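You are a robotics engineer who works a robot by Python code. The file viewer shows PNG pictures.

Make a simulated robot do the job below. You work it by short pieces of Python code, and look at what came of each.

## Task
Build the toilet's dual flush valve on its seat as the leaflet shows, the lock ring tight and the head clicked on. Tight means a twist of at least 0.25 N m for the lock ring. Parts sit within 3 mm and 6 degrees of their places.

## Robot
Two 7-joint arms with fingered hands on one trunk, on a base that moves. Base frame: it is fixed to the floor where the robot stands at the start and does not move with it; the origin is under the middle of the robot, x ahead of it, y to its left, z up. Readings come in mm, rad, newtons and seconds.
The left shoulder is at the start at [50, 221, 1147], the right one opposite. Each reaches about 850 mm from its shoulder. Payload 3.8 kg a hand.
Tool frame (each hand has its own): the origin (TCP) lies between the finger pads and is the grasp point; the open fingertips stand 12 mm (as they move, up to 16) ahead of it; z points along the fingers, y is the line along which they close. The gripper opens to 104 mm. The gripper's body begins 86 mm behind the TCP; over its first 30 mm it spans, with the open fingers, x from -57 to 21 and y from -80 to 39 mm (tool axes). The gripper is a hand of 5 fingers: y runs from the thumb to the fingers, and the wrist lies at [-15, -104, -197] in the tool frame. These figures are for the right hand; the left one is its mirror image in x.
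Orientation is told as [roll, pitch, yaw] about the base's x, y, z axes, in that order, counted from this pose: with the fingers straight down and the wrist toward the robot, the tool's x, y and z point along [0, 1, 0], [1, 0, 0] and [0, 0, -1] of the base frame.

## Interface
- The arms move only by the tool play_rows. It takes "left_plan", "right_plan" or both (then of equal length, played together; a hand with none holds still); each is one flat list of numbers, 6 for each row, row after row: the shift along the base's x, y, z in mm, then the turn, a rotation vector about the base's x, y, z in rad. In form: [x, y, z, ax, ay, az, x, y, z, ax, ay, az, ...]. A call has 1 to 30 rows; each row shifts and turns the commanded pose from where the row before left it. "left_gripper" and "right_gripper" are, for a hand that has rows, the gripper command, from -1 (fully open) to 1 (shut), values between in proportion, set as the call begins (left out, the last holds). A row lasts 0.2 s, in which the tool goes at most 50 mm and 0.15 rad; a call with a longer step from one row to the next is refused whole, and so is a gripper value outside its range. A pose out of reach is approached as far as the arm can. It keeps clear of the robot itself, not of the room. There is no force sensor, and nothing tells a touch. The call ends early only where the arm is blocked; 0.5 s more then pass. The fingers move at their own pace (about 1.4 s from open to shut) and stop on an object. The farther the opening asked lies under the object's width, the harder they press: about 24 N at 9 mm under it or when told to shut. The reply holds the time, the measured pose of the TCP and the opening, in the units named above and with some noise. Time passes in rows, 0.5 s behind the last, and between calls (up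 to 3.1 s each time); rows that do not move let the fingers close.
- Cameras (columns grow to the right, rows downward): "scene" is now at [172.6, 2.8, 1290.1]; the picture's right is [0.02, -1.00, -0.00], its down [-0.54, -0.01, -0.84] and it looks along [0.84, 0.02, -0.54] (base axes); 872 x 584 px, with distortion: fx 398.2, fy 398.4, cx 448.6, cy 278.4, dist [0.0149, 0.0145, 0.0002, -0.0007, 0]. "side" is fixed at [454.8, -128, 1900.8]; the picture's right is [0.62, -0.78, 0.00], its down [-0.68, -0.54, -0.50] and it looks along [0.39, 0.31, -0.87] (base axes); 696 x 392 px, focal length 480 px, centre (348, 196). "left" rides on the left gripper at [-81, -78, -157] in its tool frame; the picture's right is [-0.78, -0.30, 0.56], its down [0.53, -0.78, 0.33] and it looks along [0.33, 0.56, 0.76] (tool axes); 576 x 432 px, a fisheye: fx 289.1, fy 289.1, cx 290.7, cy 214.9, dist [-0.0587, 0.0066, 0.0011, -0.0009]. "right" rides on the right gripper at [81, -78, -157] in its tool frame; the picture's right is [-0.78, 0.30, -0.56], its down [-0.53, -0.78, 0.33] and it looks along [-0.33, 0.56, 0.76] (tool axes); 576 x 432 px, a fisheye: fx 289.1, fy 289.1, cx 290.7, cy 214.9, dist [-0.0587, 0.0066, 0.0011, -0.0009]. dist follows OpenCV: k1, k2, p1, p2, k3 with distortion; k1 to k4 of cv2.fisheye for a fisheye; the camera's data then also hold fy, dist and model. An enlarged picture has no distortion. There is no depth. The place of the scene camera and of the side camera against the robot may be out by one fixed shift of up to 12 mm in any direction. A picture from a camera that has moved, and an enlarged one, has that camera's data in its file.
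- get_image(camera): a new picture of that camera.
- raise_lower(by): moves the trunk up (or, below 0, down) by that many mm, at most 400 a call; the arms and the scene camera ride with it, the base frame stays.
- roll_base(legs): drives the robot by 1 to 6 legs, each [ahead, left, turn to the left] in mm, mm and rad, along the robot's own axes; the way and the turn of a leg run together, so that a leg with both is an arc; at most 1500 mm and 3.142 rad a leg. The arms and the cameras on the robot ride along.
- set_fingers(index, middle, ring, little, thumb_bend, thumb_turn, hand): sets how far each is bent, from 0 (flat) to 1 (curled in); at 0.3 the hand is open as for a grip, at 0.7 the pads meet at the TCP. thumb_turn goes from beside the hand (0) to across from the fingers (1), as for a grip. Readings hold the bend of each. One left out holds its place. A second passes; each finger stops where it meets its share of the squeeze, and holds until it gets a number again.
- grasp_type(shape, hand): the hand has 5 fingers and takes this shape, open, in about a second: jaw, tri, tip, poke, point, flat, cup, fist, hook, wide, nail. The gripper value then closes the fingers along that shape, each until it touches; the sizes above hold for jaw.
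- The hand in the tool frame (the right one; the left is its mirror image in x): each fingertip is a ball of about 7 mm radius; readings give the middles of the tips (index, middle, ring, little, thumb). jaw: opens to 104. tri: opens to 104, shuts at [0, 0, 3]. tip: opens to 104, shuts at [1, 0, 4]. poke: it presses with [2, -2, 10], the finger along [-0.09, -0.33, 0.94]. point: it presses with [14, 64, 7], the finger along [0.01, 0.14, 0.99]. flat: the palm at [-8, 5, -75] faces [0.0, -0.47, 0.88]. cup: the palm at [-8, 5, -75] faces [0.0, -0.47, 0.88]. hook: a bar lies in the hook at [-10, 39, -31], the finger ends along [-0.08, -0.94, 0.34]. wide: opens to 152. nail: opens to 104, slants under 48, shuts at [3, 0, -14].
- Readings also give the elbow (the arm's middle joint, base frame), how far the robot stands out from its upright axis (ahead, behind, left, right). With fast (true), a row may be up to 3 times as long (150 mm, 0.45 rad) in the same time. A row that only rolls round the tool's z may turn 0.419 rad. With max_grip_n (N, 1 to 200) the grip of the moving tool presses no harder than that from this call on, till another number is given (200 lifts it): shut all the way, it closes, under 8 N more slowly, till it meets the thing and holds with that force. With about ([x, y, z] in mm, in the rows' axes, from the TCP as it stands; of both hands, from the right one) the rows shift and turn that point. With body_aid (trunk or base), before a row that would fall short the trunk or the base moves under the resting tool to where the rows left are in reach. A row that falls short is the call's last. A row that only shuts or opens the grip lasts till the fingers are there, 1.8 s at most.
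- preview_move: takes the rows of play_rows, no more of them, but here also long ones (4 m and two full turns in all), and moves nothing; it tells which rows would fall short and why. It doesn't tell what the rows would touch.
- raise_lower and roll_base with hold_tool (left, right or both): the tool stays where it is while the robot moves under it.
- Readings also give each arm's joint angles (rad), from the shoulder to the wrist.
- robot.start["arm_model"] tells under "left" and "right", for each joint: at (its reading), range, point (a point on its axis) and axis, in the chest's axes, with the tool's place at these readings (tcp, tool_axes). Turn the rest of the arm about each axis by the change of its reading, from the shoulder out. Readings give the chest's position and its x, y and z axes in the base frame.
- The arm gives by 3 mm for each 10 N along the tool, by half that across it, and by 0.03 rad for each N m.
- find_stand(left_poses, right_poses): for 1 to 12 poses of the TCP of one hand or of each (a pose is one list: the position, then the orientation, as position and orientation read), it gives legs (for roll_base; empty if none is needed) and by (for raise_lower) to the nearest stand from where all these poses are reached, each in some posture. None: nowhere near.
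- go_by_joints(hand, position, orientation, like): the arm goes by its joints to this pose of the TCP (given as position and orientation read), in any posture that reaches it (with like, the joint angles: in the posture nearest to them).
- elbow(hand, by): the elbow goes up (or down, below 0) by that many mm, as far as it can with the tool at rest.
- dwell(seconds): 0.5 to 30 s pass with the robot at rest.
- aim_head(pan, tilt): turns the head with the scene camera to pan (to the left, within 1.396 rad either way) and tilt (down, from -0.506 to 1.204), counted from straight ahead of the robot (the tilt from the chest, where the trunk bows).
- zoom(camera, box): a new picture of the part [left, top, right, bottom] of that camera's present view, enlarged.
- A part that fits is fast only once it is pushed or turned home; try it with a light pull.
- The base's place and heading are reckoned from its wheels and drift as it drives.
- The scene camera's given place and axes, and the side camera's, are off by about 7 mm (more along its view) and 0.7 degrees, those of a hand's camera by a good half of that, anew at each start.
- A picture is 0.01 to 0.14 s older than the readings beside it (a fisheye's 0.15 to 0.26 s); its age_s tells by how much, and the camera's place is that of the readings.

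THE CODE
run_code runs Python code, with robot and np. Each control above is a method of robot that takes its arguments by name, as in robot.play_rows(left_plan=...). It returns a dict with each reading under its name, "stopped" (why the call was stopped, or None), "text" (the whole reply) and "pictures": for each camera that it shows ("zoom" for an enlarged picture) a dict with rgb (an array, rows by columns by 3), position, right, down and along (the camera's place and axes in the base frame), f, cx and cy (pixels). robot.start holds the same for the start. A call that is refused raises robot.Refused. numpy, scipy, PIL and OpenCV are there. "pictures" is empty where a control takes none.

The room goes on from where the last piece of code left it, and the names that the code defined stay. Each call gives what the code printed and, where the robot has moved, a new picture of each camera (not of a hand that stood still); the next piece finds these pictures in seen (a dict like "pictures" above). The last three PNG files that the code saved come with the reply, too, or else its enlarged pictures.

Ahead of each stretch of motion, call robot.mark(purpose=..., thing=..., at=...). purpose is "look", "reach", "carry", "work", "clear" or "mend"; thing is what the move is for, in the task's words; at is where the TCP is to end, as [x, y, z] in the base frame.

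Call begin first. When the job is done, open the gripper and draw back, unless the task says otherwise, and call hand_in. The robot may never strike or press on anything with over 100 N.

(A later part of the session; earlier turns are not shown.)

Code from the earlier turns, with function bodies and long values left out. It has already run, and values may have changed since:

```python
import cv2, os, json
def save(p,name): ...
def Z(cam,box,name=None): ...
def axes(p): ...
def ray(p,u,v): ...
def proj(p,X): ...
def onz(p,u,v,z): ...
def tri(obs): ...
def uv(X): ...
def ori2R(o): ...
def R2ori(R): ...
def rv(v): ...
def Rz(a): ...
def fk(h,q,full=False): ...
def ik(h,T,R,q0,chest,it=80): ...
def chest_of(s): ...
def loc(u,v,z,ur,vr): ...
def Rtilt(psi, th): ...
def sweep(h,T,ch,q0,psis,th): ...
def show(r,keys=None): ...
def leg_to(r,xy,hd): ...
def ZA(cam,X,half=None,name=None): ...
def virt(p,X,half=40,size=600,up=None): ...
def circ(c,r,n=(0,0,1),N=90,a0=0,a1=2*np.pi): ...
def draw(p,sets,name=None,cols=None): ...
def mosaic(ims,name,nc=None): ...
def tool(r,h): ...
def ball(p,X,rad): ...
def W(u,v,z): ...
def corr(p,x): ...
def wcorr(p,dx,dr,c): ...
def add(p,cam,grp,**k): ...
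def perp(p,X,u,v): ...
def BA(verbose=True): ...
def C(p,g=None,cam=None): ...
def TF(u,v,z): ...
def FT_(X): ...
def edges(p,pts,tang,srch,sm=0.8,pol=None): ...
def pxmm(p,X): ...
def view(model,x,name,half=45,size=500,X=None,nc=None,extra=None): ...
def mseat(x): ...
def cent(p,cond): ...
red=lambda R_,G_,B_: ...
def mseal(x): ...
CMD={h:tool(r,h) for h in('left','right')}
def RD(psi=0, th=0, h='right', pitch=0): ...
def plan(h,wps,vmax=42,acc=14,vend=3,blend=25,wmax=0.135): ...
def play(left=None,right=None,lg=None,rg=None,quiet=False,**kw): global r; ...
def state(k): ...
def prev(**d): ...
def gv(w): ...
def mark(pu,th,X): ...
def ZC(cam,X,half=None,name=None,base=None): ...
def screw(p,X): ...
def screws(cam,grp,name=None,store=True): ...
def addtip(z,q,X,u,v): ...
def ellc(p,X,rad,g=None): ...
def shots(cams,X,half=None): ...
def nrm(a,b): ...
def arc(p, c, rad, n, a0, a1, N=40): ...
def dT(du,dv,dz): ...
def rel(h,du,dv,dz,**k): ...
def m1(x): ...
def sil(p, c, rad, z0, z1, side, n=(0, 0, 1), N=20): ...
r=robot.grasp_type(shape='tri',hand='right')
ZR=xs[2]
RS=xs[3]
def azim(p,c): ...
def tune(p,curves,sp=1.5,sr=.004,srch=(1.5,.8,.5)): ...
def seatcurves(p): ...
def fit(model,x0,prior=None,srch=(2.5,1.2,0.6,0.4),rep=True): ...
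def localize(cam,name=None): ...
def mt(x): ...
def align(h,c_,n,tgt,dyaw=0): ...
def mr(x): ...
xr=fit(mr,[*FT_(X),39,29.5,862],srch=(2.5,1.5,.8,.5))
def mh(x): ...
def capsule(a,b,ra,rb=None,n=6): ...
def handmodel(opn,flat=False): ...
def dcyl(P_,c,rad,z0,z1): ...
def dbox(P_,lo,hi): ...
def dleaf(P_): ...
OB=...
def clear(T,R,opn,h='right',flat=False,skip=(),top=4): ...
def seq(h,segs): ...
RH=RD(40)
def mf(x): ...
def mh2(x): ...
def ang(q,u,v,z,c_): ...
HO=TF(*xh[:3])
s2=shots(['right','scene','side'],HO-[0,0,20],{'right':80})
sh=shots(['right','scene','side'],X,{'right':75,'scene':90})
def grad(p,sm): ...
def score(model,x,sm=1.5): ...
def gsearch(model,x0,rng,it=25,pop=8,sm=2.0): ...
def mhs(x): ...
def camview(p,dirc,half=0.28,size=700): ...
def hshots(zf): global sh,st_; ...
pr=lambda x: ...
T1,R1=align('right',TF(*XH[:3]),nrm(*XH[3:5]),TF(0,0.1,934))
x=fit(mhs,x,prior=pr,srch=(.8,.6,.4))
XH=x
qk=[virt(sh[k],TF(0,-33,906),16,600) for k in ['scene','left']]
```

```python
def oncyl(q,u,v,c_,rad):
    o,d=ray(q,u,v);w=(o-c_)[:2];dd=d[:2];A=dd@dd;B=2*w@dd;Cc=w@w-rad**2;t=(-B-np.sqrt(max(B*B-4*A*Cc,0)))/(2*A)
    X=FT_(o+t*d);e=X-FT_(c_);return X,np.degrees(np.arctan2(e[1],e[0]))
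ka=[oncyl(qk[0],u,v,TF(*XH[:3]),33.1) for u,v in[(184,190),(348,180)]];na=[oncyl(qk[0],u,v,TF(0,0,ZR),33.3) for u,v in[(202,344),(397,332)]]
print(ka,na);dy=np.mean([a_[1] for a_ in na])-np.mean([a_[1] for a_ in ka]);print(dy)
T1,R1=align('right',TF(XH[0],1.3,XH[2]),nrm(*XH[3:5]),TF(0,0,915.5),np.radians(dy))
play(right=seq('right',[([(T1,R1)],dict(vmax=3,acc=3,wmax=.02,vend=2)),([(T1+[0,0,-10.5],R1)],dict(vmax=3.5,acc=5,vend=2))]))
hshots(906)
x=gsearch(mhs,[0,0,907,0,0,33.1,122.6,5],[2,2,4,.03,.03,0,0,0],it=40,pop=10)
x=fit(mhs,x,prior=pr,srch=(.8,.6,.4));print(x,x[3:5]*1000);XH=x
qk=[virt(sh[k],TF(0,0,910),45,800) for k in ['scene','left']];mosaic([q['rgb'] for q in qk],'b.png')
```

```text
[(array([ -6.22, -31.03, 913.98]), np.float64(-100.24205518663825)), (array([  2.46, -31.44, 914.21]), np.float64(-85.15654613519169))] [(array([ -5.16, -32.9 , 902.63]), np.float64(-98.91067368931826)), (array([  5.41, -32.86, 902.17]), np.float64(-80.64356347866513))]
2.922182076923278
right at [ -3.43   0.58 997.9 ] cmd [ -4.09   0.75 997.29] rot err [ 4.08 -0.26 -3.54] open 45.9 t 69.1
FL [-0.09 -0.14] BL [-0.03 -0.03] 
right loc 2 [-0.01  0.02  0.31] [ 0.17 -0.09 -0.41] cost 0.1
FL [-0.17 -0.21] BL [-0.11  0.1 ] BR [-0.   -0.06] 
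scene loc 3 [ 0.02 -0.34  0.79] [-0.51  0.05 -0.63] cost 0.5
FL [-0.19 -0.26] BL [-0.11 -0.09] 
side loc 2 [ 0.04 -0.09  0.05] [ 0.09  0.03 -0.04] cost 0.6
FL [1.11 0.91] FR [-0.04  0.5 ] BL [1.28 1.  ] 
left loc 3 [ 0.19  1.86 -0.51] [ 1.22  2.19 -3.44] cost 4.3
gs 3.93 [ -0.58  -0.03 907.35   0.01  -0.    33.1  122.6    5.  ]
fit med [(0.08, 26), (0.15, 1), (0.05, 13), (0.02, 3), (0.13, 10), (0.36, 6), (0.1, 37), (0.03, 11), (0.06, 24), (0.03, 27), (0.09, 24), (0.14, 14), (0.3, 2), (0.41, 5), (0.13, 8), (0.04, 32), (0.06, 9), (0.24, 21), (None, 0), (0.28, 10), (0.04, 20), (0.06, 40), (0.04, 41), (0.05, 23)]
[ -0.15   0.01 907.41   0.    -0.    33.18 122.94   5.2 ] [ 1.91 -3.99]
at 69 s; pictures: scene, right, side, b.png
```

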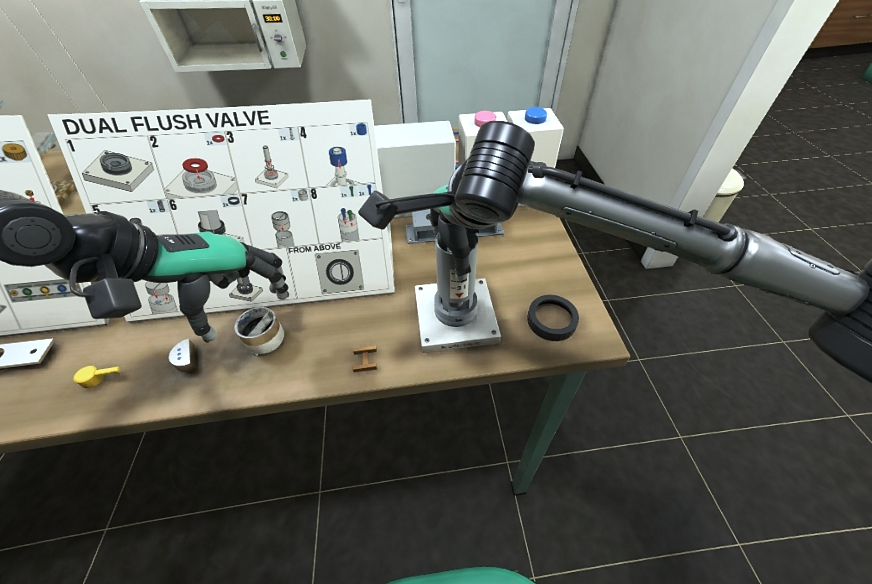

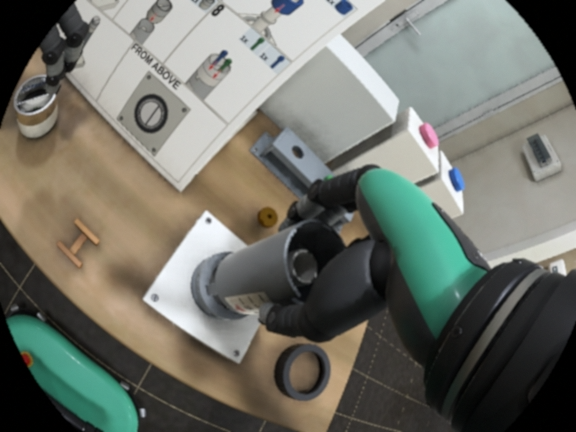

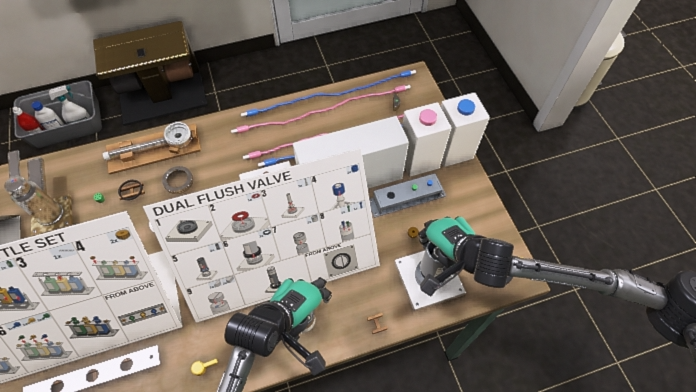

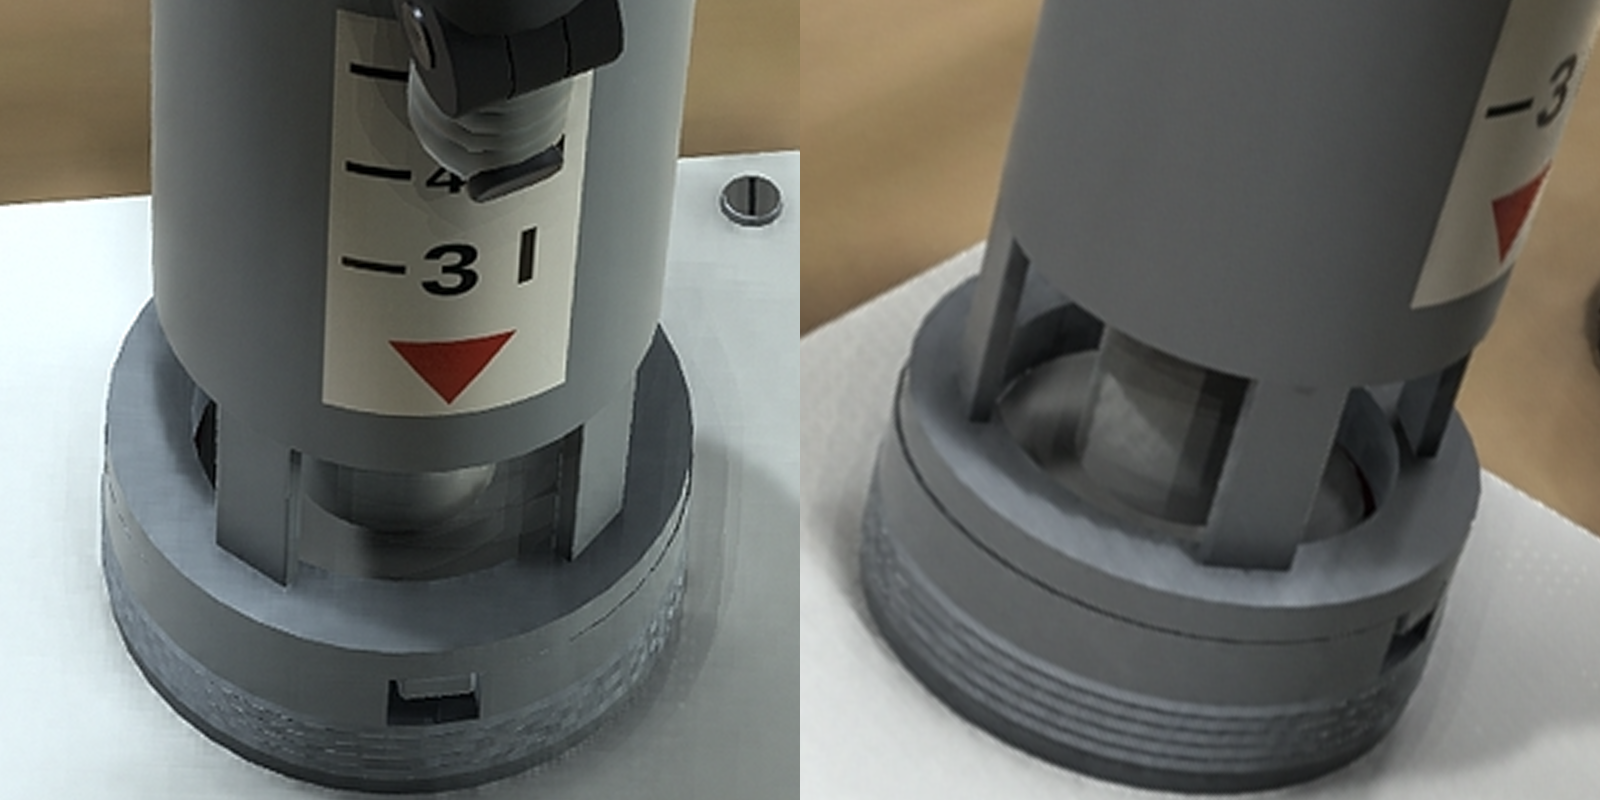

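```python
Tg=TF(180.1,90.9,978.6);Rg=RH
q=virt(s2['scene'],HO-[0,0,20],60,600)
def onx(q,u,v,x0):
    o,d=ray(q,u,v);o=Rg.T@(o-Tg);d=Rg.T@d;return o+d*(x0-o[0])/d[0]
for n,u,v,x0 in [('ringPIP',262,38,-19),('ringDIP',378,72,-18),('idxPIP',85,97,18),('idxDIP',100,205,17),('thumbIP',497,307,9),('idx tip',140,255,9),('thumb tip',468,352,0)]: print(n,onx(q,u,v,x0))
def plane_view(p,T,R,x0,y0=-120,y1=120,z0=-150,z1=30,k=4):
    yy,zz=np.meshgrid(np.arange(y1,y0,-1/k),np.arange(z0,z1,1/k));X=np.c_[np.full(yy.size,x0),yy.ravel(),zz.ravel()]@R.T+T
    m=proj(p,X).astype(np.float32).reshape(*yy.shape,2);im=cv2.remap(np.asarray(p['rgb']).astype(np.uint8),m[...,0],m[...,1],cv2.INTER_CUBIC)
    for y in range(y0,y1,20): cv2.line(im,(int((y1-y)*k),0),(int((y1-y)*k),im.shape[0]),(255,255,0) if y else (255,0,0),1)
    for z in range(z0+10,z1,20): cv2.line(im,(0,int((z-z0)*k)),(im.shape[1],int((z-z0)*k)),(255,255,0) if z else (255,0,0),1)
    return im
mosaic([plane_view(s2['side'],Tg,Rg,19),plane_view(s2['scene'],Tg,Rg,19)],'a.png')
```

```text
ringPIP [-19.    23.59 -36.25]
ringDIP [-18.    -2.44 -39.4 ]
idxPIP [ 18.    42.5  -34.78]
idxDIP [ 17.    37.63 -10.36]
thumbIP [  9.   -44.46 -17.64]
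idx tip [ 9.   31.72  4.4 ]
thumb tip [  0.   -37.28   2.8 ]
at 69 s; pictures: a.png
```

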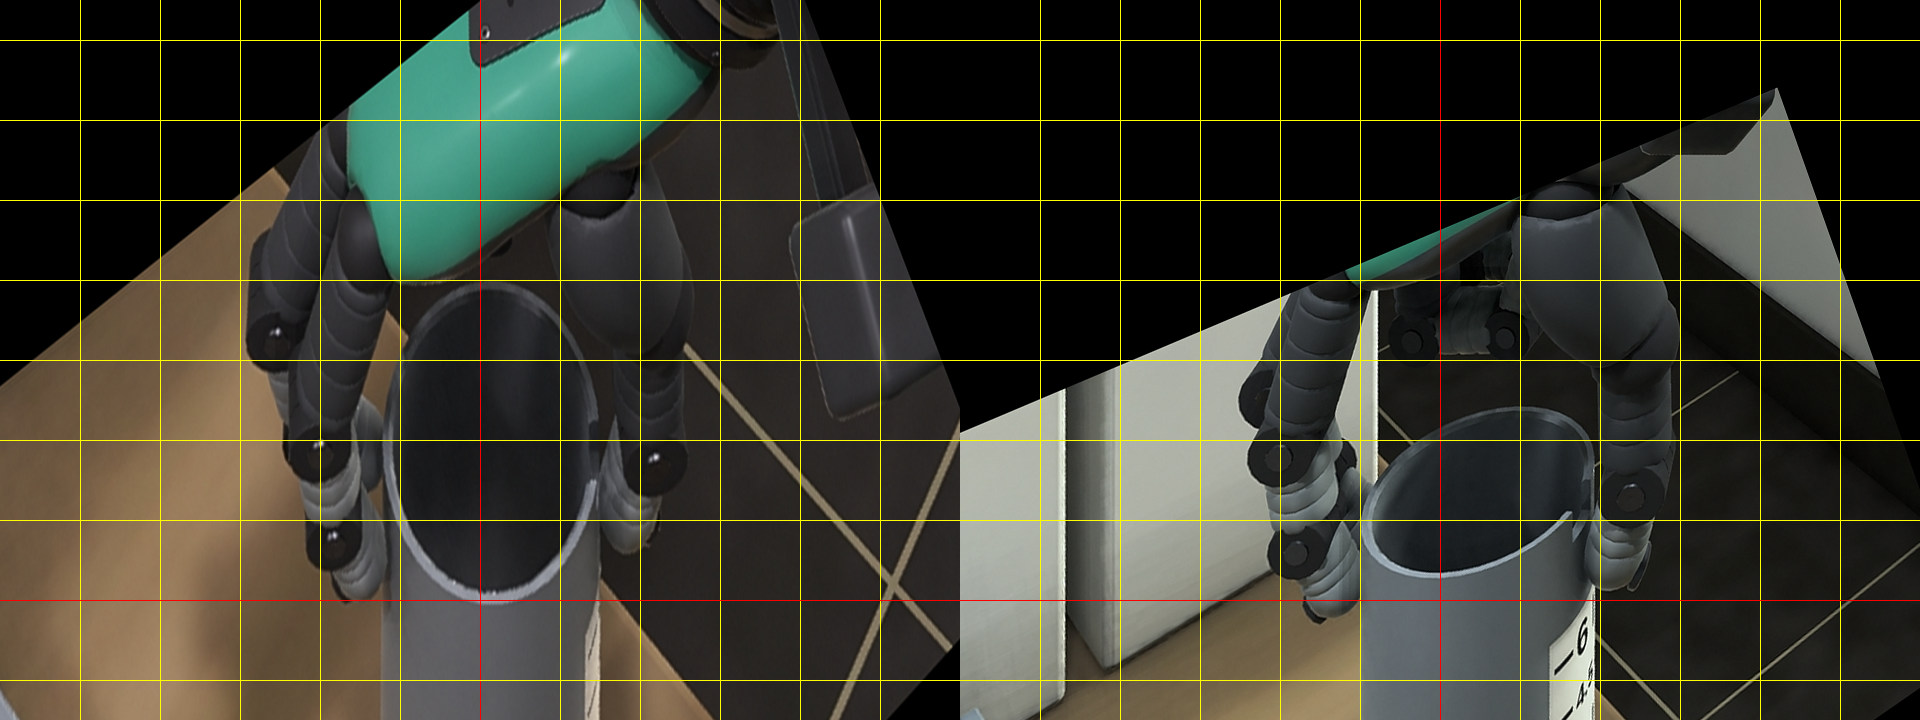

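```python
OB['housing']=lambda P_:dcyl(P_,(0,0),28,890,1030);OB.pop('tube')
RG=TF(xr[0],xr[1],xr[2])
mark('clear','housing',TF(0,0,1060))
play(right=np.zeros((1,6)),rg=gv(72))
mark('reach','lock ring',RG+[0,0,-6])
R1=CMD['right'][1]
rows=plan('right',[(CMD['right'][0]+dT(2,0,72),R1),(TF(125,-25,1045),RD(18,25)),(RG+[0,0,32],RD(20,38))],vmax=36,acc=12,blend=22);prev(right=rows)
play(right=rows,rg=gv(84))
r=robot.set_fingers(index=.33,middle=0,ring=1,little=1,thumb_bend=.33,hand='right');print(r['right_fingertips'],r['right_bend'],r['right_opening']);state('right')
T,R=tool(r,'right');tips=np.array(r['right_fingertips'])@R.T+T;print(np.array([FT_(t)-FT_(T) for t in tips]))
s2=shots(['right','scene','side','left'],RG+[0,0,20],{'right':95,'scene':90,'side':64})
mosaic([draw(virt(p,RG+[0,0,20],80,600),[circ(RG,38.3),np.vstack([ball(p,t,7) for t in tips])]) for p in s2.values()],'a.png',3)
```

```text
right at [  -2.41    0.28 1000.4 ] cmd [ -4.09   0.75 997.29] rot err [10.7 -4.4 -4.6] open 72.2 t 70.8
every row is in reach
right fingertips at the last pose, as now bent (base frame): [[960.0, -80.0, 914.0], [973.0, -82.0, 904.0], [1009.0, -142.0, 937.0], [1024.0, -146.0, 939.0], [949.0, -166.0, 910.0]]
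right at [153.01 -30.88 912.2 ] cmd [151.85 -29.86 912.41] rot err [ 3.32 -3.29 -3.99] open 83.8 t 73.8
[[6.1, 47.3, 4.6], [-11.5, 79.0, -2.9], [-24.9, -9.4, -62.4], [-36.2, -8.9, -67.0], [-0.9, -56.8, 3.0]] [0.38, 0.19, 1.0, 1.0, 0.33, 0.98] 88.8
right at [152.87 -30.85 912.2 ] cmd [151.85 -29.86 912.41] rot err [ 2.12 -5.85 -3.99] open 88.8 t 75.1
[[-23.19  41.93   0.08]
 [-16.49  78.02  -4.73]
 [ 57.6   10.72  34.2 ]
 [ 68.49  15.16  30.94]
 [ 18.16 -53.83  -2.93]]
FL [-0.28 -1.22] FR [-0.02 -1.11] BR [-0.16 -0.97] 
right loc 3 [ 0.24 -0.56  0.71] [0.17 1.33 0.71] cost 0.5
FL [-0.04 -0.17] FR [-0.06 -0.24] BL [-0.11  0.12] BR [0.02 0.02] 
scene loc 4 [-0.25 -0.53  0.66] [-0.83  0.43 -0.53] cost 0.8
FL [-0.17 -0.3 ] FR [-0.19 -0.29] BL [-0.1  -0.09] 
side loc 3 [ 0.03 -0.11  0.07] [ 0.11  0.02 -0.08] cost 1.1
FL [1.02 0.95] FR [1.16 1.05] BL [1.02 1.  ] 
left loc 3 [ 0.17  0.76 -0.66] [-0.44  0.69  0.86] cost 0.5
at 75 s; pictures: scene, right, side, a.png
```

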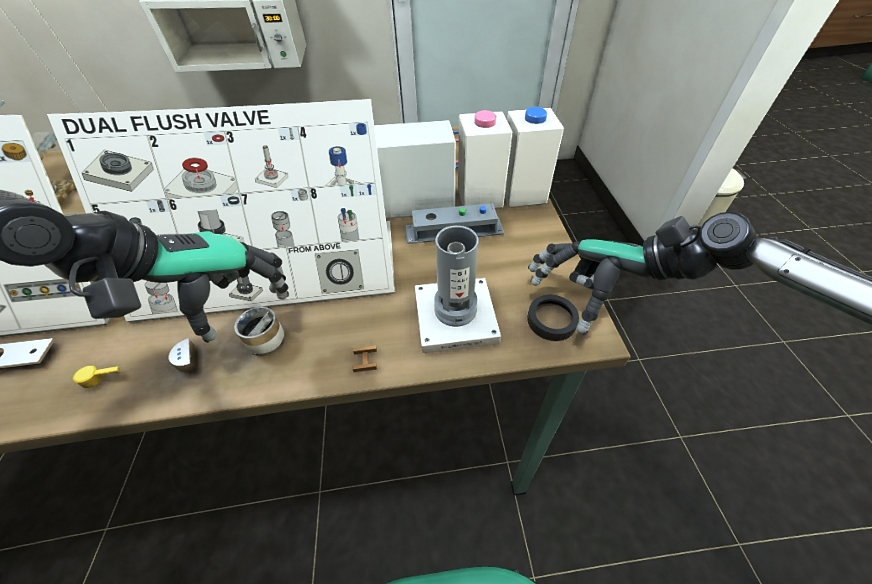

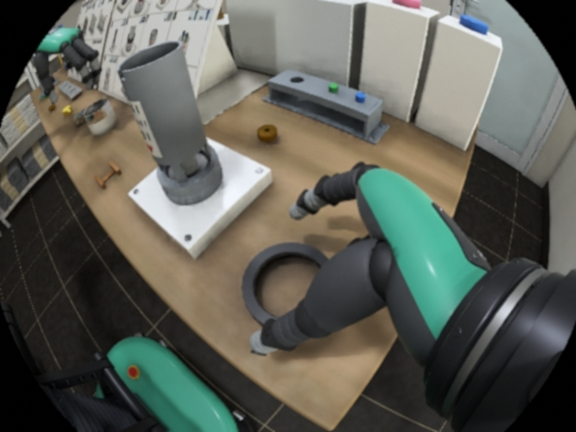

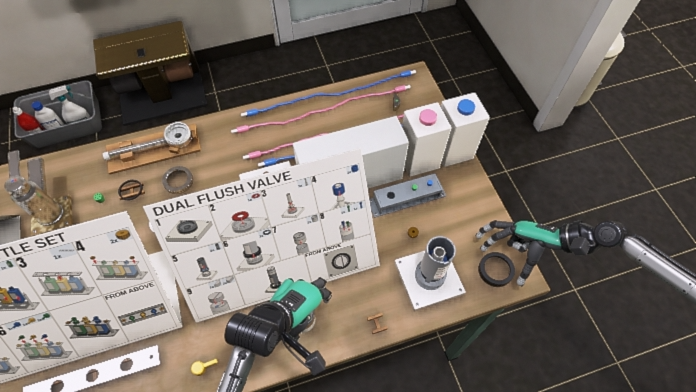

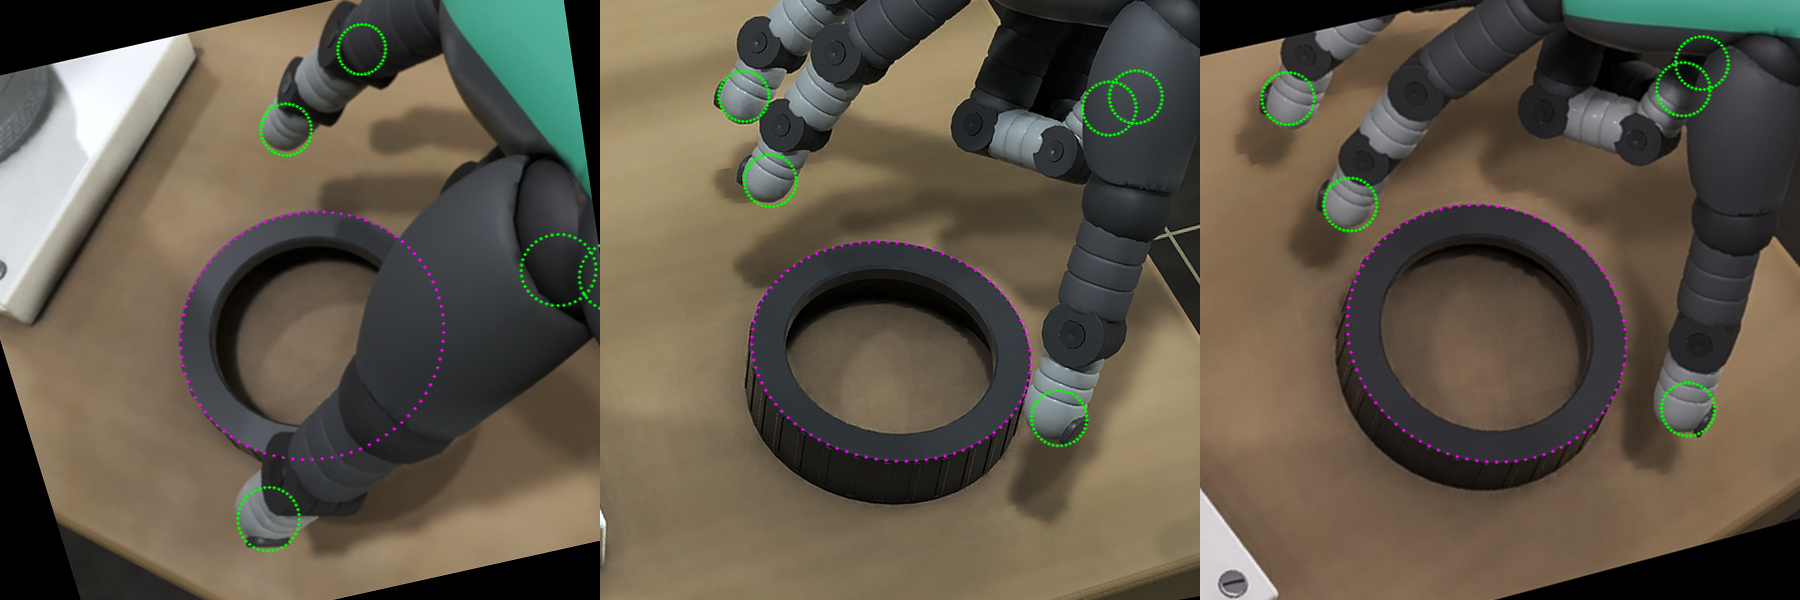

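```python
s2=shots(['scene','side'],RG+[0,0,30],{'scene':110,'side':75})
mosaic([draw(virt(p,RG+[0,0,30],110,800),[circ(RG,38.3),np.vstack([ball(p,t,7) for t in tips])]) for p in s2.values()],'a.png',2)
```

```text
FL [-0.04 -0.17] FR [-0.06 -0.24] BL [-0.1   0.11] BR [0.02 0.02] 
scene loc 4 [-0.25 -0.54  0.65] [-0.84  0.42 -0.53] cost 0.8
FL [-0.17 -0.31] FR [-0.19 -0.29] BL [-0.1  -0.09] 
side loc 3 [ 0.03 -0.11  0.07] [ 0.11  0.02 -0.07] cost 1.1
at 75 s; pictures: a.png
```

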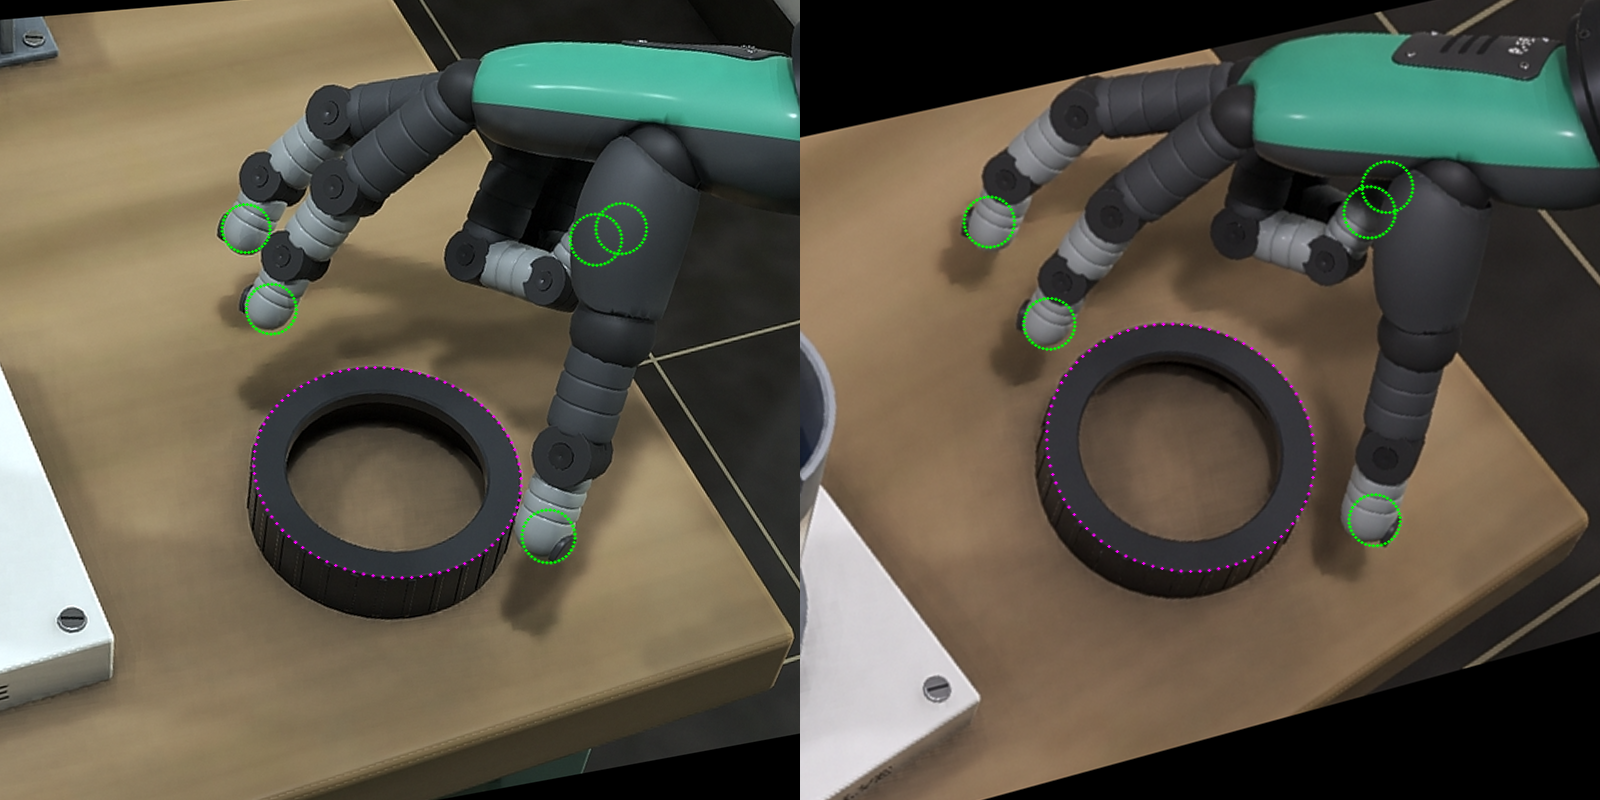

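```python
RR=RD(20,38);yv=RR[:,1];hv=np.cross([0,0,1.],yv)
g=RG+[0,0,-5.2]-4.6*hv+2.5*yv
play(right=plan('right',[(g,RR)],vmax=16,acc=8,vend=2));print(r['right_fingertips'],r['right_bend'])
T,R=tool(r,'right');tips=np.array(r['right_fingertips'])@R.T+T;print(np.array([FT_(t)-FT_(RG) for t in tips]))
s2=shots(['right','scene','side'],RG,{'right':95,'scene':80,'side':58})
mosaic([draw(virt(p,RG,65,600),[circ(RG,38.3),np.vstack([ball(p,t,7) for t in tips])]) for p in s2.values()],'a.png',3)
```

```text
right at [157.29 -24.74 874.7 ] cmd [155.31 -25.94 875.21] rot err [ 1.44 -3.97 -1.99] open 95.3 t 76.6
[[6.0, 53.9, 4.2], [-11.0, 96.2, -11.9], [-24.9, -9.4, -62.4], [-36.2, -8.9, -67.0], [-0.9, -56.8, 3.0]] [0.33, 0.08, 1.0, 1.0, 0.33, 0.98]
[[-19.77  53.31  -5.36]
 [-12.25 101.02  -3.04]
 [ 63.08  15.97  28.37]
 [ 73.96  20.44  25.09]
 [ 23.7  -48.68  -8.64]]
FL [ 2.41 -1.37] FR [ 2.27 -1.37] BR [ 2.31 -1.8 ] 
right loc 3 [-0.83 -1.71  0.66] [ 1.11  0.92 -0.34] cost 1.7
FL [-0.02 -0.19] FR [-0.04 -0.28] BL [-0.08  0.11] BR [0.04 0.01] 
scene loc 4 [-0.27 -0.57  0.71] [-0.88  0.42 -0.61] cost 0.9
FL [-0.17 -0.3 ] FR [-0.18 -0.31] BL [-0.1 -0.1] 
side loc 3 [ 0.03 -0.11  0.07] [ 0.11  0.01 -0.08] cost 1.1
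at 77 s; pictures: scene, right, side, a.png
```

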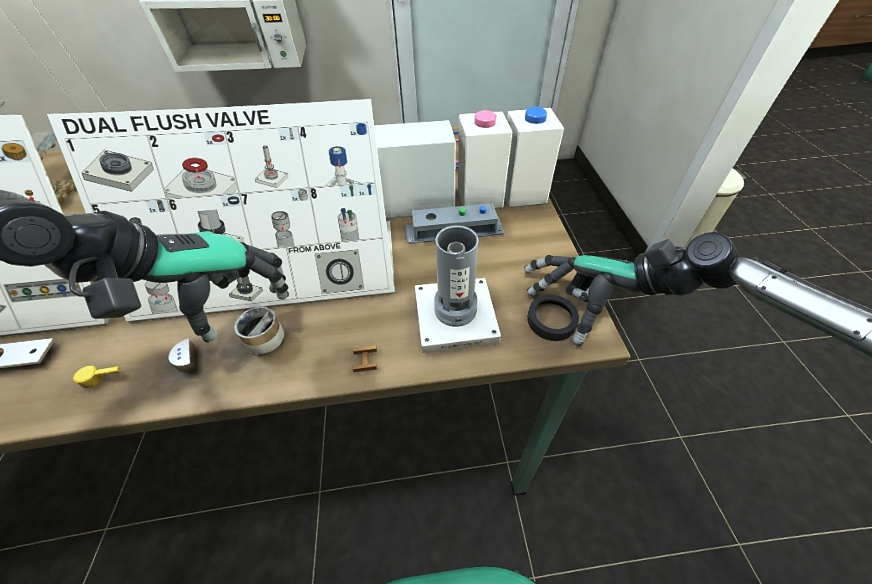

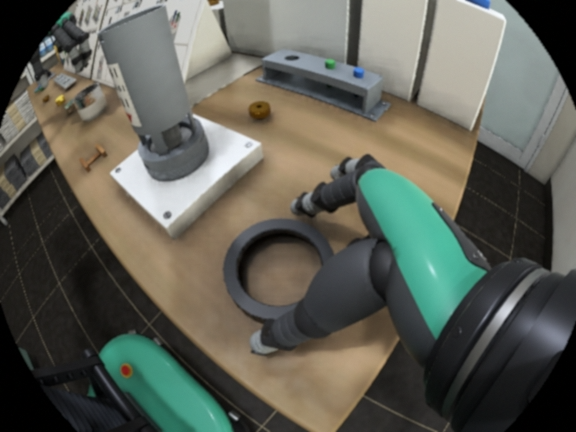

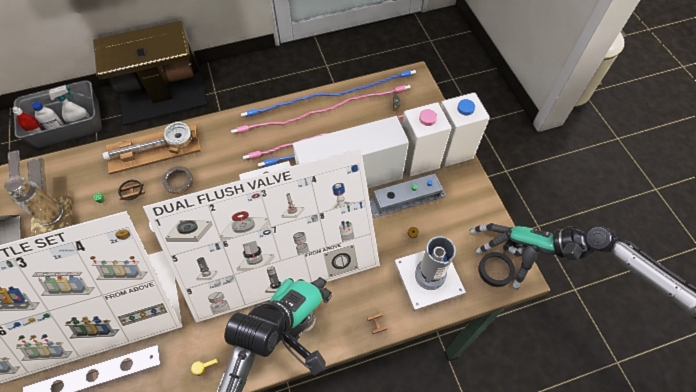

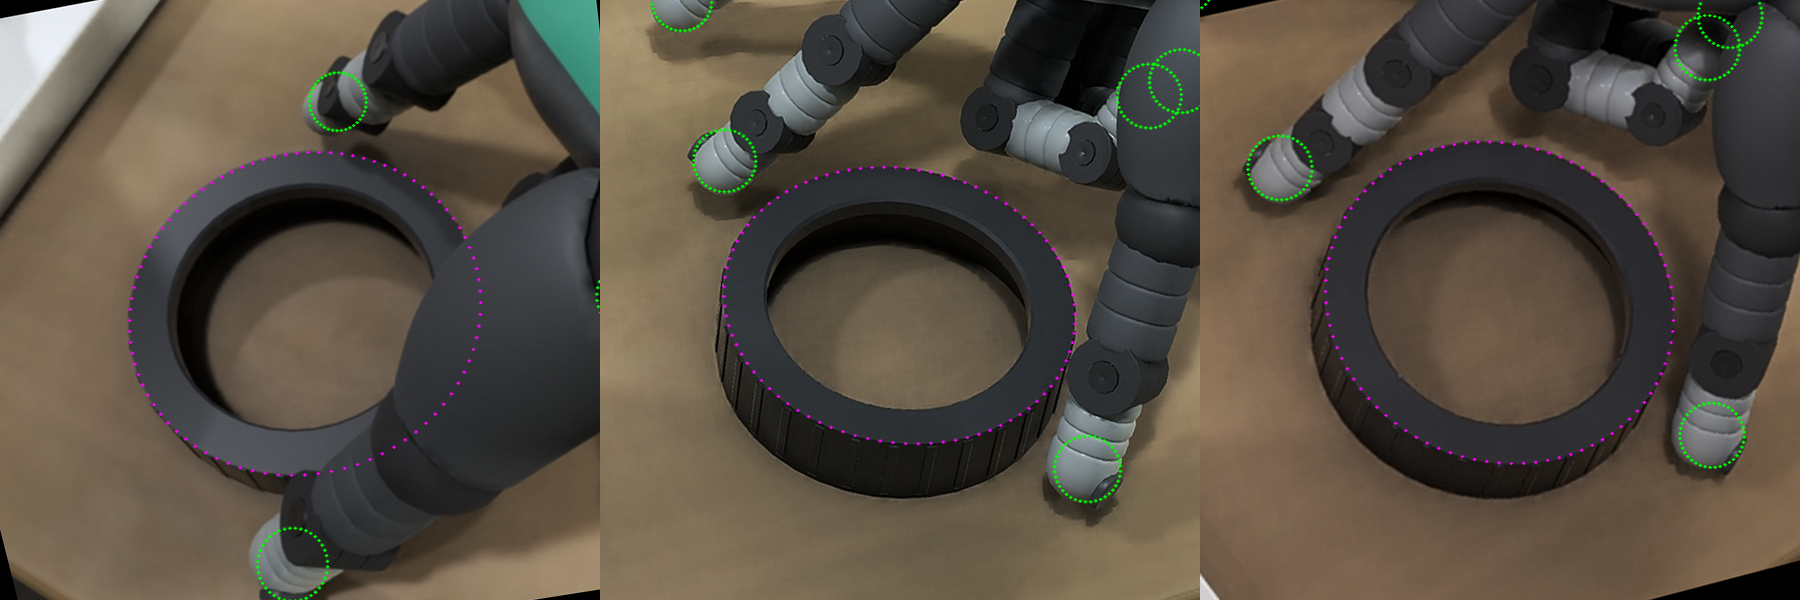

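```python
play(right=plan('right',[(CMD['right'][0]+2.4*hv+[0,0,-.8],None)],vmax=4,acc=5,vend=4),max_grip_n=12)
r=robot.set_fingers(index=.6,thumb_bend=.6,hand='right');print(r['right_fingertips'],r['right_bend'],r['right_opening']);state('right')
T,R=tool(r,'right');tips=np.array(r['right_fingertips'])@R.T+T;print(np.array([FT_(t)-FT_(RG) for t in tips]))
s2=shots(['right','scene','side'],RG,{'right':95,'scene':80,'side':58})
mosaic([draw(virt(p,RG,65,600),[circ(RG,38.3),np.vstack([ball(p,t,7) for t in tips])]) for p in s2.values()],'a.png',3)
```

```text
right at [154.12 -26.27 874.1 ] cmd [153.06 -26.76 874.41] rot err [ 2.12 -5.85 -3.99] open 95.7 t 77.3
[[8.2, 52.2, 5.0], [-10.7, 105.7, -19.8], [-24.9, -9.4, -62.4], [-36.2, -8.9, -67.0], [4.9, -36.1, 5.3]] [0.34, 0.0, 1.0, 1.0, 0.56, 0.96] 72.9
right at [154.12 -26.27 874.  ] cmd [153.06 -26.76 874.41] rot err [ 2.12 -5.85 -3.99] open 72.9 t 78.5
[[-24.37  49.48  -5.36]
 [-14.13 110.01   2.73]
 [ 59.87  14.3   27.79]
 [ 70.76  18.75  24.53]
 [  7.78 -32.8   -7.62]]
FL [ 0.36 -1.06] FR [ 0.75 -0.85] BR [ 0.46 -0.36] 
right loc 3 [-0.58 -0.75  1.42] [-0.18  0.62  1.86] cost 1.3
FL [-0.04 -0.18] FR [-0.04 -0.26] BL [-0.09  0.11] BR [0.04 0.03] 
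scene loc 4 [-0.25 -0.55  0.73] [-0.86  0.4  -0.56] cost 0.8
FL [-0.17 -0.3 ] FR [-0.19 -0.31] BL [-0.1  -0.09] 
side loc 3 [ 0.03 -0.11  0.07] [ 0.11  0.01 -0.08] cost 1.1
at 79 s; pictures: scene, right, side, a.png
```

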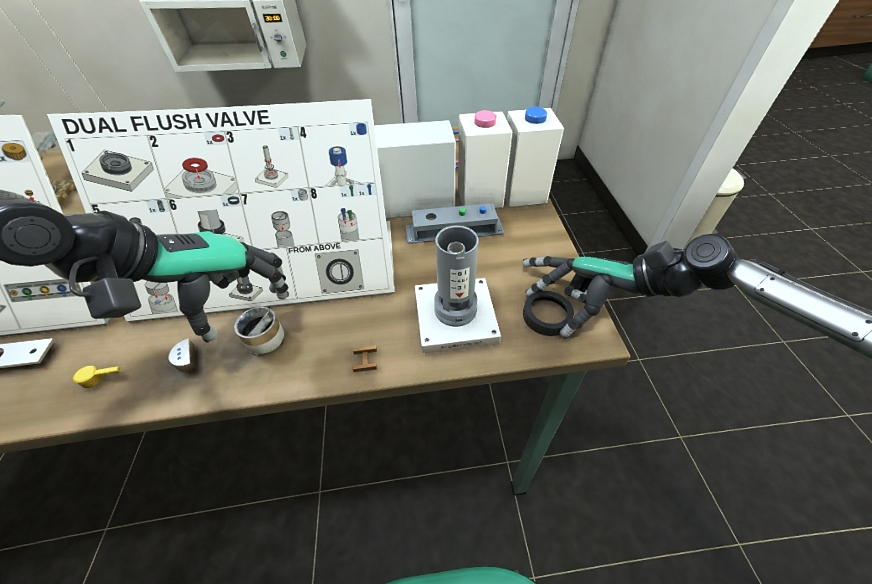

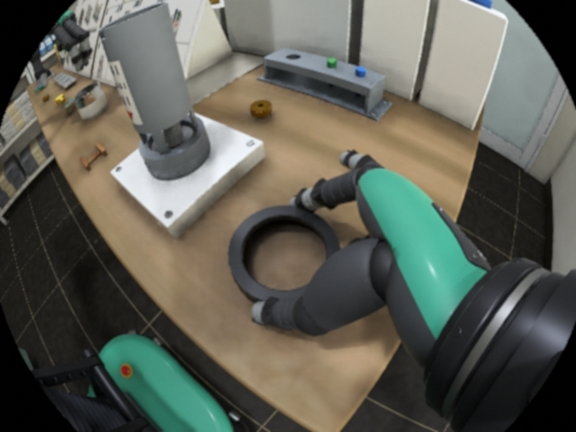

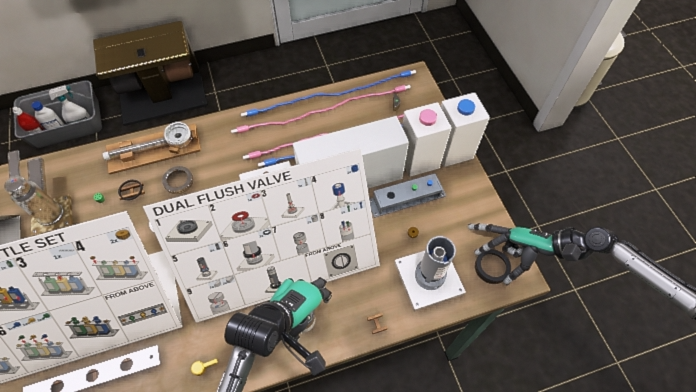

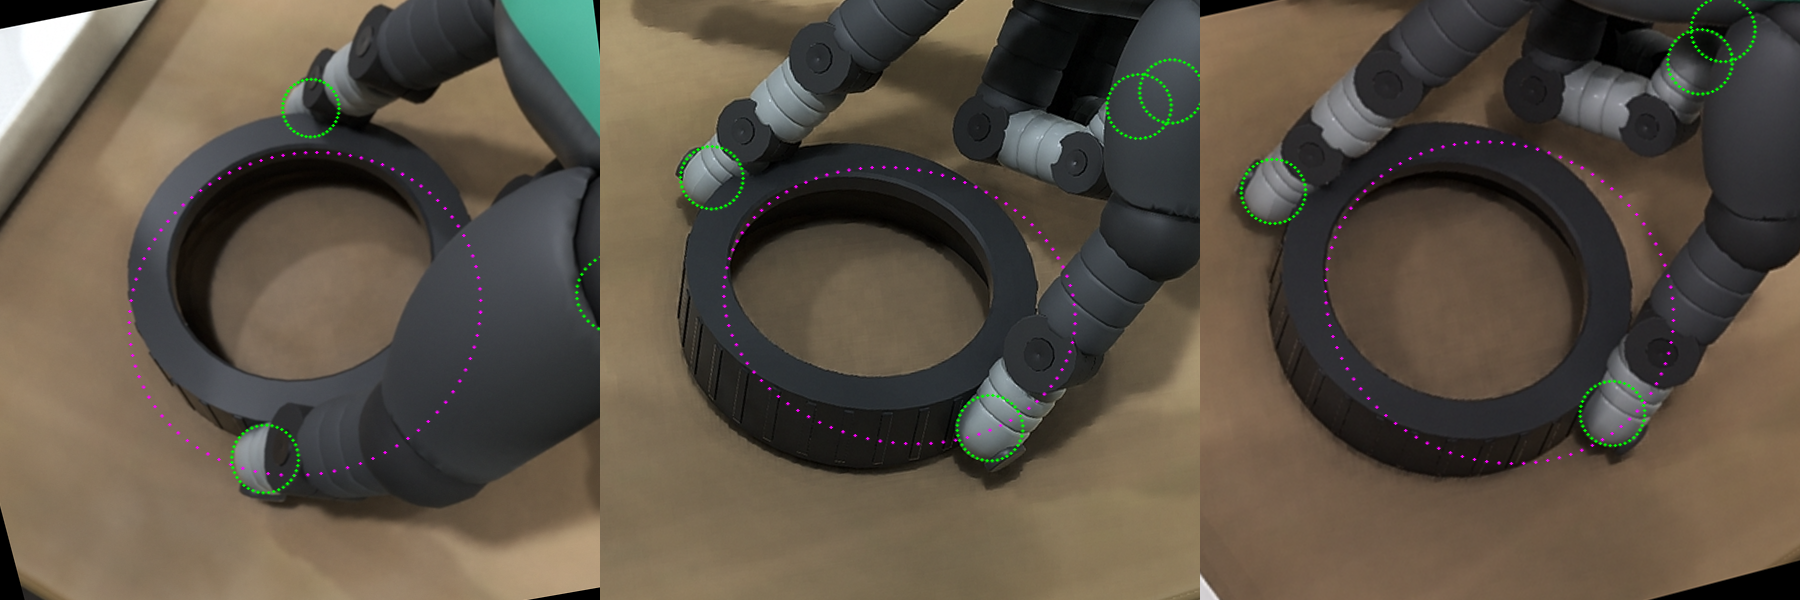

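```python
mark('carry','lock ring',TF(0,0,908))
play(right=rel('right',0,0,45,vmax=16,acc=6,vend=8));print(r['right_fingertips'],r['right_bend'])
Xc=RG+dT(-6,7,45)
sh=shots(['right','scene','side'],Xc,{'right':95,'scene':80,'side':58})
def mring(x):
    o=[];c_=TF(*x[:3]);n=nrm(*x[3:5]);n/=np.linalg.norm(n)
    for k,p in sh.items():
        a_=azim(p,c_)
        if k=='right': o+=[(p,arc(p,c_,38.3,n,RA+130,RA+225,40)),(p,arc(p,c_-n,29,n,RA+150,RA+260,40))]
        else: o+=[(p,arc(p,c_-n*.5,29.3,n,a_-70,a_+70,40)),(p,arc(p,c_-20.2*n,38.4,n,a_-70,a_+30,40)),(p,arc(p,c_,38.3,n,a_-70,a_+30,30)),(p,arc(p,c_,38.3,n,a_+110,a_+230,40))]
    return o
RA=20
x=gsearch(mring,[*FT_(Xc),0,0],[6,6,6,.15,.15],it=50,pop=10);x=fit(mring,x,srch=(.8,.6,.4));print(x,x[3:5]*1000);XR=x
view(mring,x,'a.png',half=65,size=600,X=Xc)
```

```text
right at [154.48 -26.28 918.  ] cmd [153.06 -26.76 919.41] rot err [ 1.86 -8.07 -3.99] open 73.2 t 79.9
[[8.2, 50.7, 5.4], [-10.7, 105.7, -19.8], [-24.9, -9.4, -62.4], [-36.2, -8.9, -67.0], [4.6, -36.8, 5.0]] [0.34, 0.0, 1.0, 1.0, 0.55, 0.96]
FL [-6.24  0.91] FR [-3.4  0.9] BR [-3.23  3.13] 
right loc 3 [-0.72  1.74  3.46] [-2.81  2.99 -2.21] cost 7.5
FL [-0.   -0.18] FR [-0.03 -0.27] BL [-0.07  0.11] BR [0.04 0.01] 
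scene loc 4 [-0.29 -0.57  0.65] [-0.87  0.43 -0.56] cost 0.9
FL [-0.16 -0.3 ] FR [-0.19 -0.29] BL [-0.1  -0.09] 
side loc 3 [ 0.03 -0.11  0.07] [ 0.11  0.02 -0.07] cost 1.1
gs 4.47 [146.73 -21.78 925.77   0.01   0.05]
fit med [(0.07, 4), (0.03, 7), (0.03, 28), (0.03, 36), (0.21, 15), (0.05, 31), (0.09, 30), (0.06, 29), (0.23, 17), (0.04, 34)]
[146.6  -21.67 926.2    0.02   0.04] [23.87 37.37]
at 80 s; pictures: scene, right, side, a.png
```

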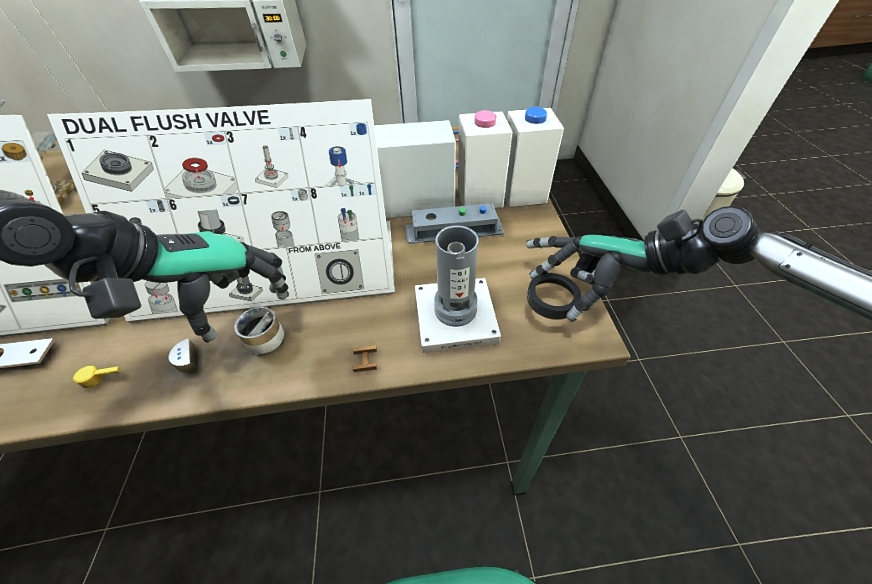

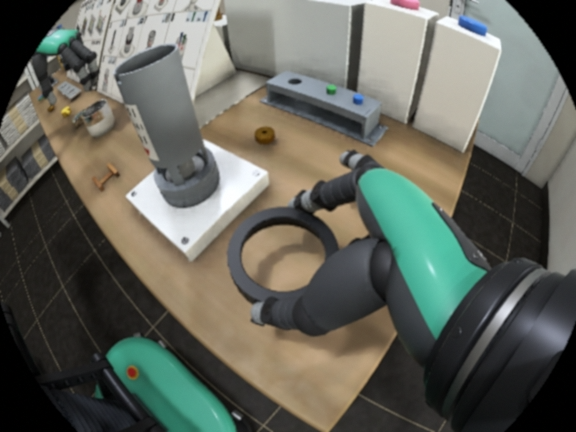

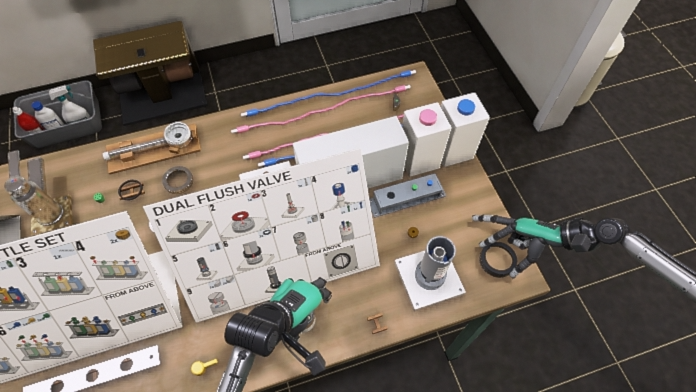

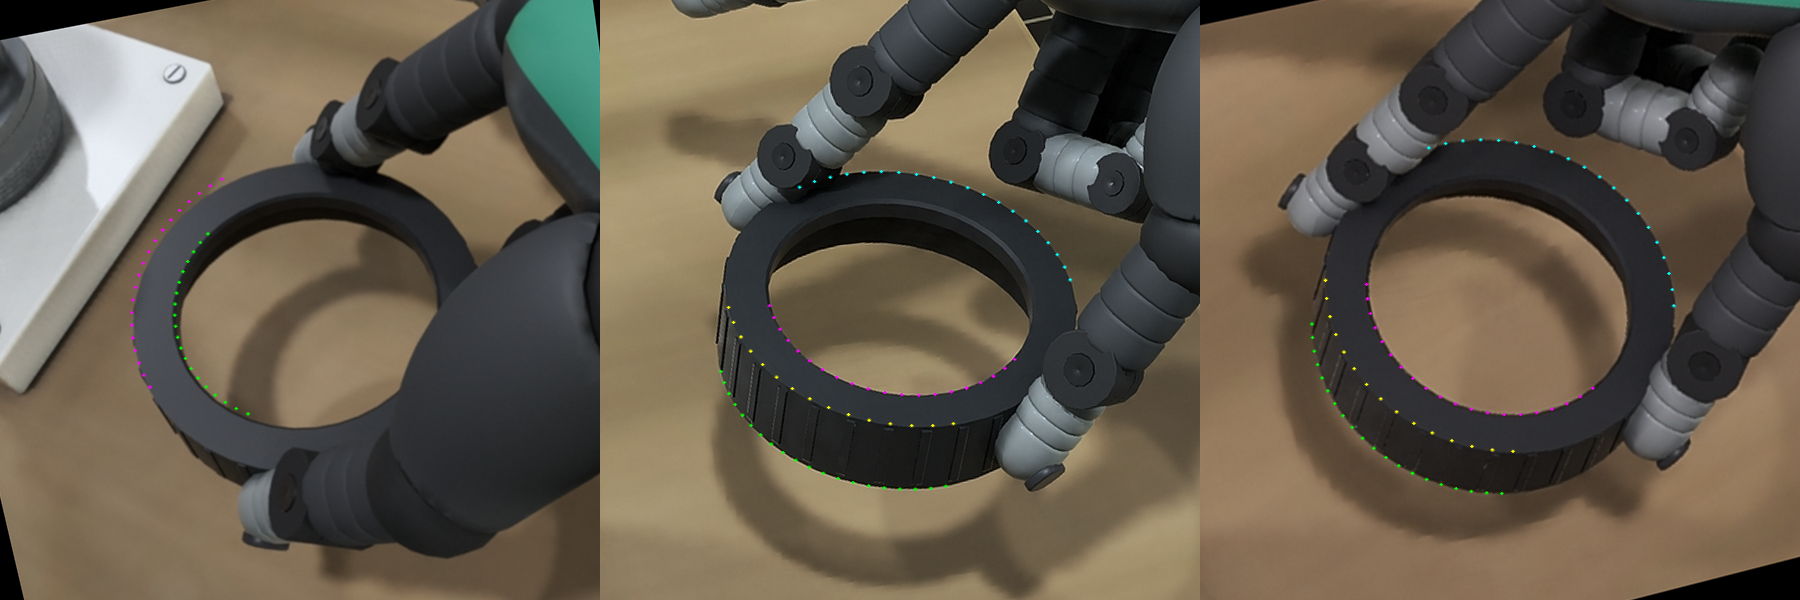

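```python
T1,R1=align('right',TF(*XR[:3]),nrm(*XR[3:5]),TF(0,0,1058),np.radians(18))
rows=plan('right',[(CMD['right'][0]+dT(-30,5,150),None),(T1+[0,0,14],R1),(T1,R1)],vmax=32,acc=9,blend=45);prev(right=rows)
play(right=rows);print(r['right_fingertips'],r['right_bend'])
Xc=TF(0,0,1050);RA=38
sh=shots(['right','scene','side'],Xc,{'right':95,'scene':80,'side':58})
def mring2(x):
    o=mring(x[:5]);t_=TF(x[5],x[6],1029.5)
    for k in ['scene','side']:
        p=sh[k];o+=[(p,sil(p,t_,27.93,-60,-25,s_)) for s_ in(1,-1)]
    return o
x=gsearch(mring2,[0,0,1058,0,0,0,0],[4,4,4,.08,.08,1.5,1.5],it=50,pop=10);x=fit(mring2,x,srch=(.8,.6,.4));print(x,x[3:5]*1000);XR=x
view(mring2,x,'a.png',half=65,size=600,X=Xc,extra=[circ(TF(0,0,1029.5),27.93)])
```

```text
every row is in reach
right fingertips at the last pose, as now bent (base frame): [[839.0, 26.0, 1053.0], [863.0, 84.0, 1064.0], [911.0, -29.0, 1086.0], [922.0, -26.0, 1084.0], [850.0, -61.0, 1049.0]]
right at [   7.88   -2.33 1050.3 ] cmd [   7.79   -2.55 1051.19] rot err [-3.35  1.16 -5.55] open 73.2 t 82.9
[[8.2, 50.7, 5.4], [-10.7, 105.7, -19.8], [-24.9, -9.4, -62.4], [-36.2, -8.9, -67.0], [4.6, -36.8, 5.0]] [0.34, 0.0, 1.0, 1.0, 0.55, 0.96]
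FL [ 1.52 -0.65] FR [ 0.95 -0.51] 
right loc 2 [ 0.1  -1.08 -0.85] [1.86 0.16 1.16] cost 1.1
FL [-0.35 -0.12] FR [-0.23 -0.12] BL [-0.32  0.14] BR [-0.62 -0.14] 
scene loc 4 [-0.47 -0.18  0.3 ] [-0.19  1.28 -0.27] cost 2.5
FL [-0.17 -0.3 ] FR [-0.19 -0.29] BL [-0.11 -0.09] 
side loc 3 [ 0.03 -0.11  0.07] [ 0.11  0.02 -0.08] cost 1.1
gs 4.15 [  -0.78    0.55 1059.52    0.      0.     -0.12   -1.49]
fit med [(0.06, 25), (0.14, 8), (0.1, 28), (0.08, 26), (0.13, 20), (0.07, 16), (0.13, 21), (0.07, 27), (0.05, 27), (0.04, 32), (0.01, 18), (0.03, 18), (0.05, 15), (0.05, 8)]
[  -0.72    0.65 1059.4    -0.      0.      0.05   -1.24] [-0.6   3.39]
at 83 s; pictures: scene, right, side, a.png
```

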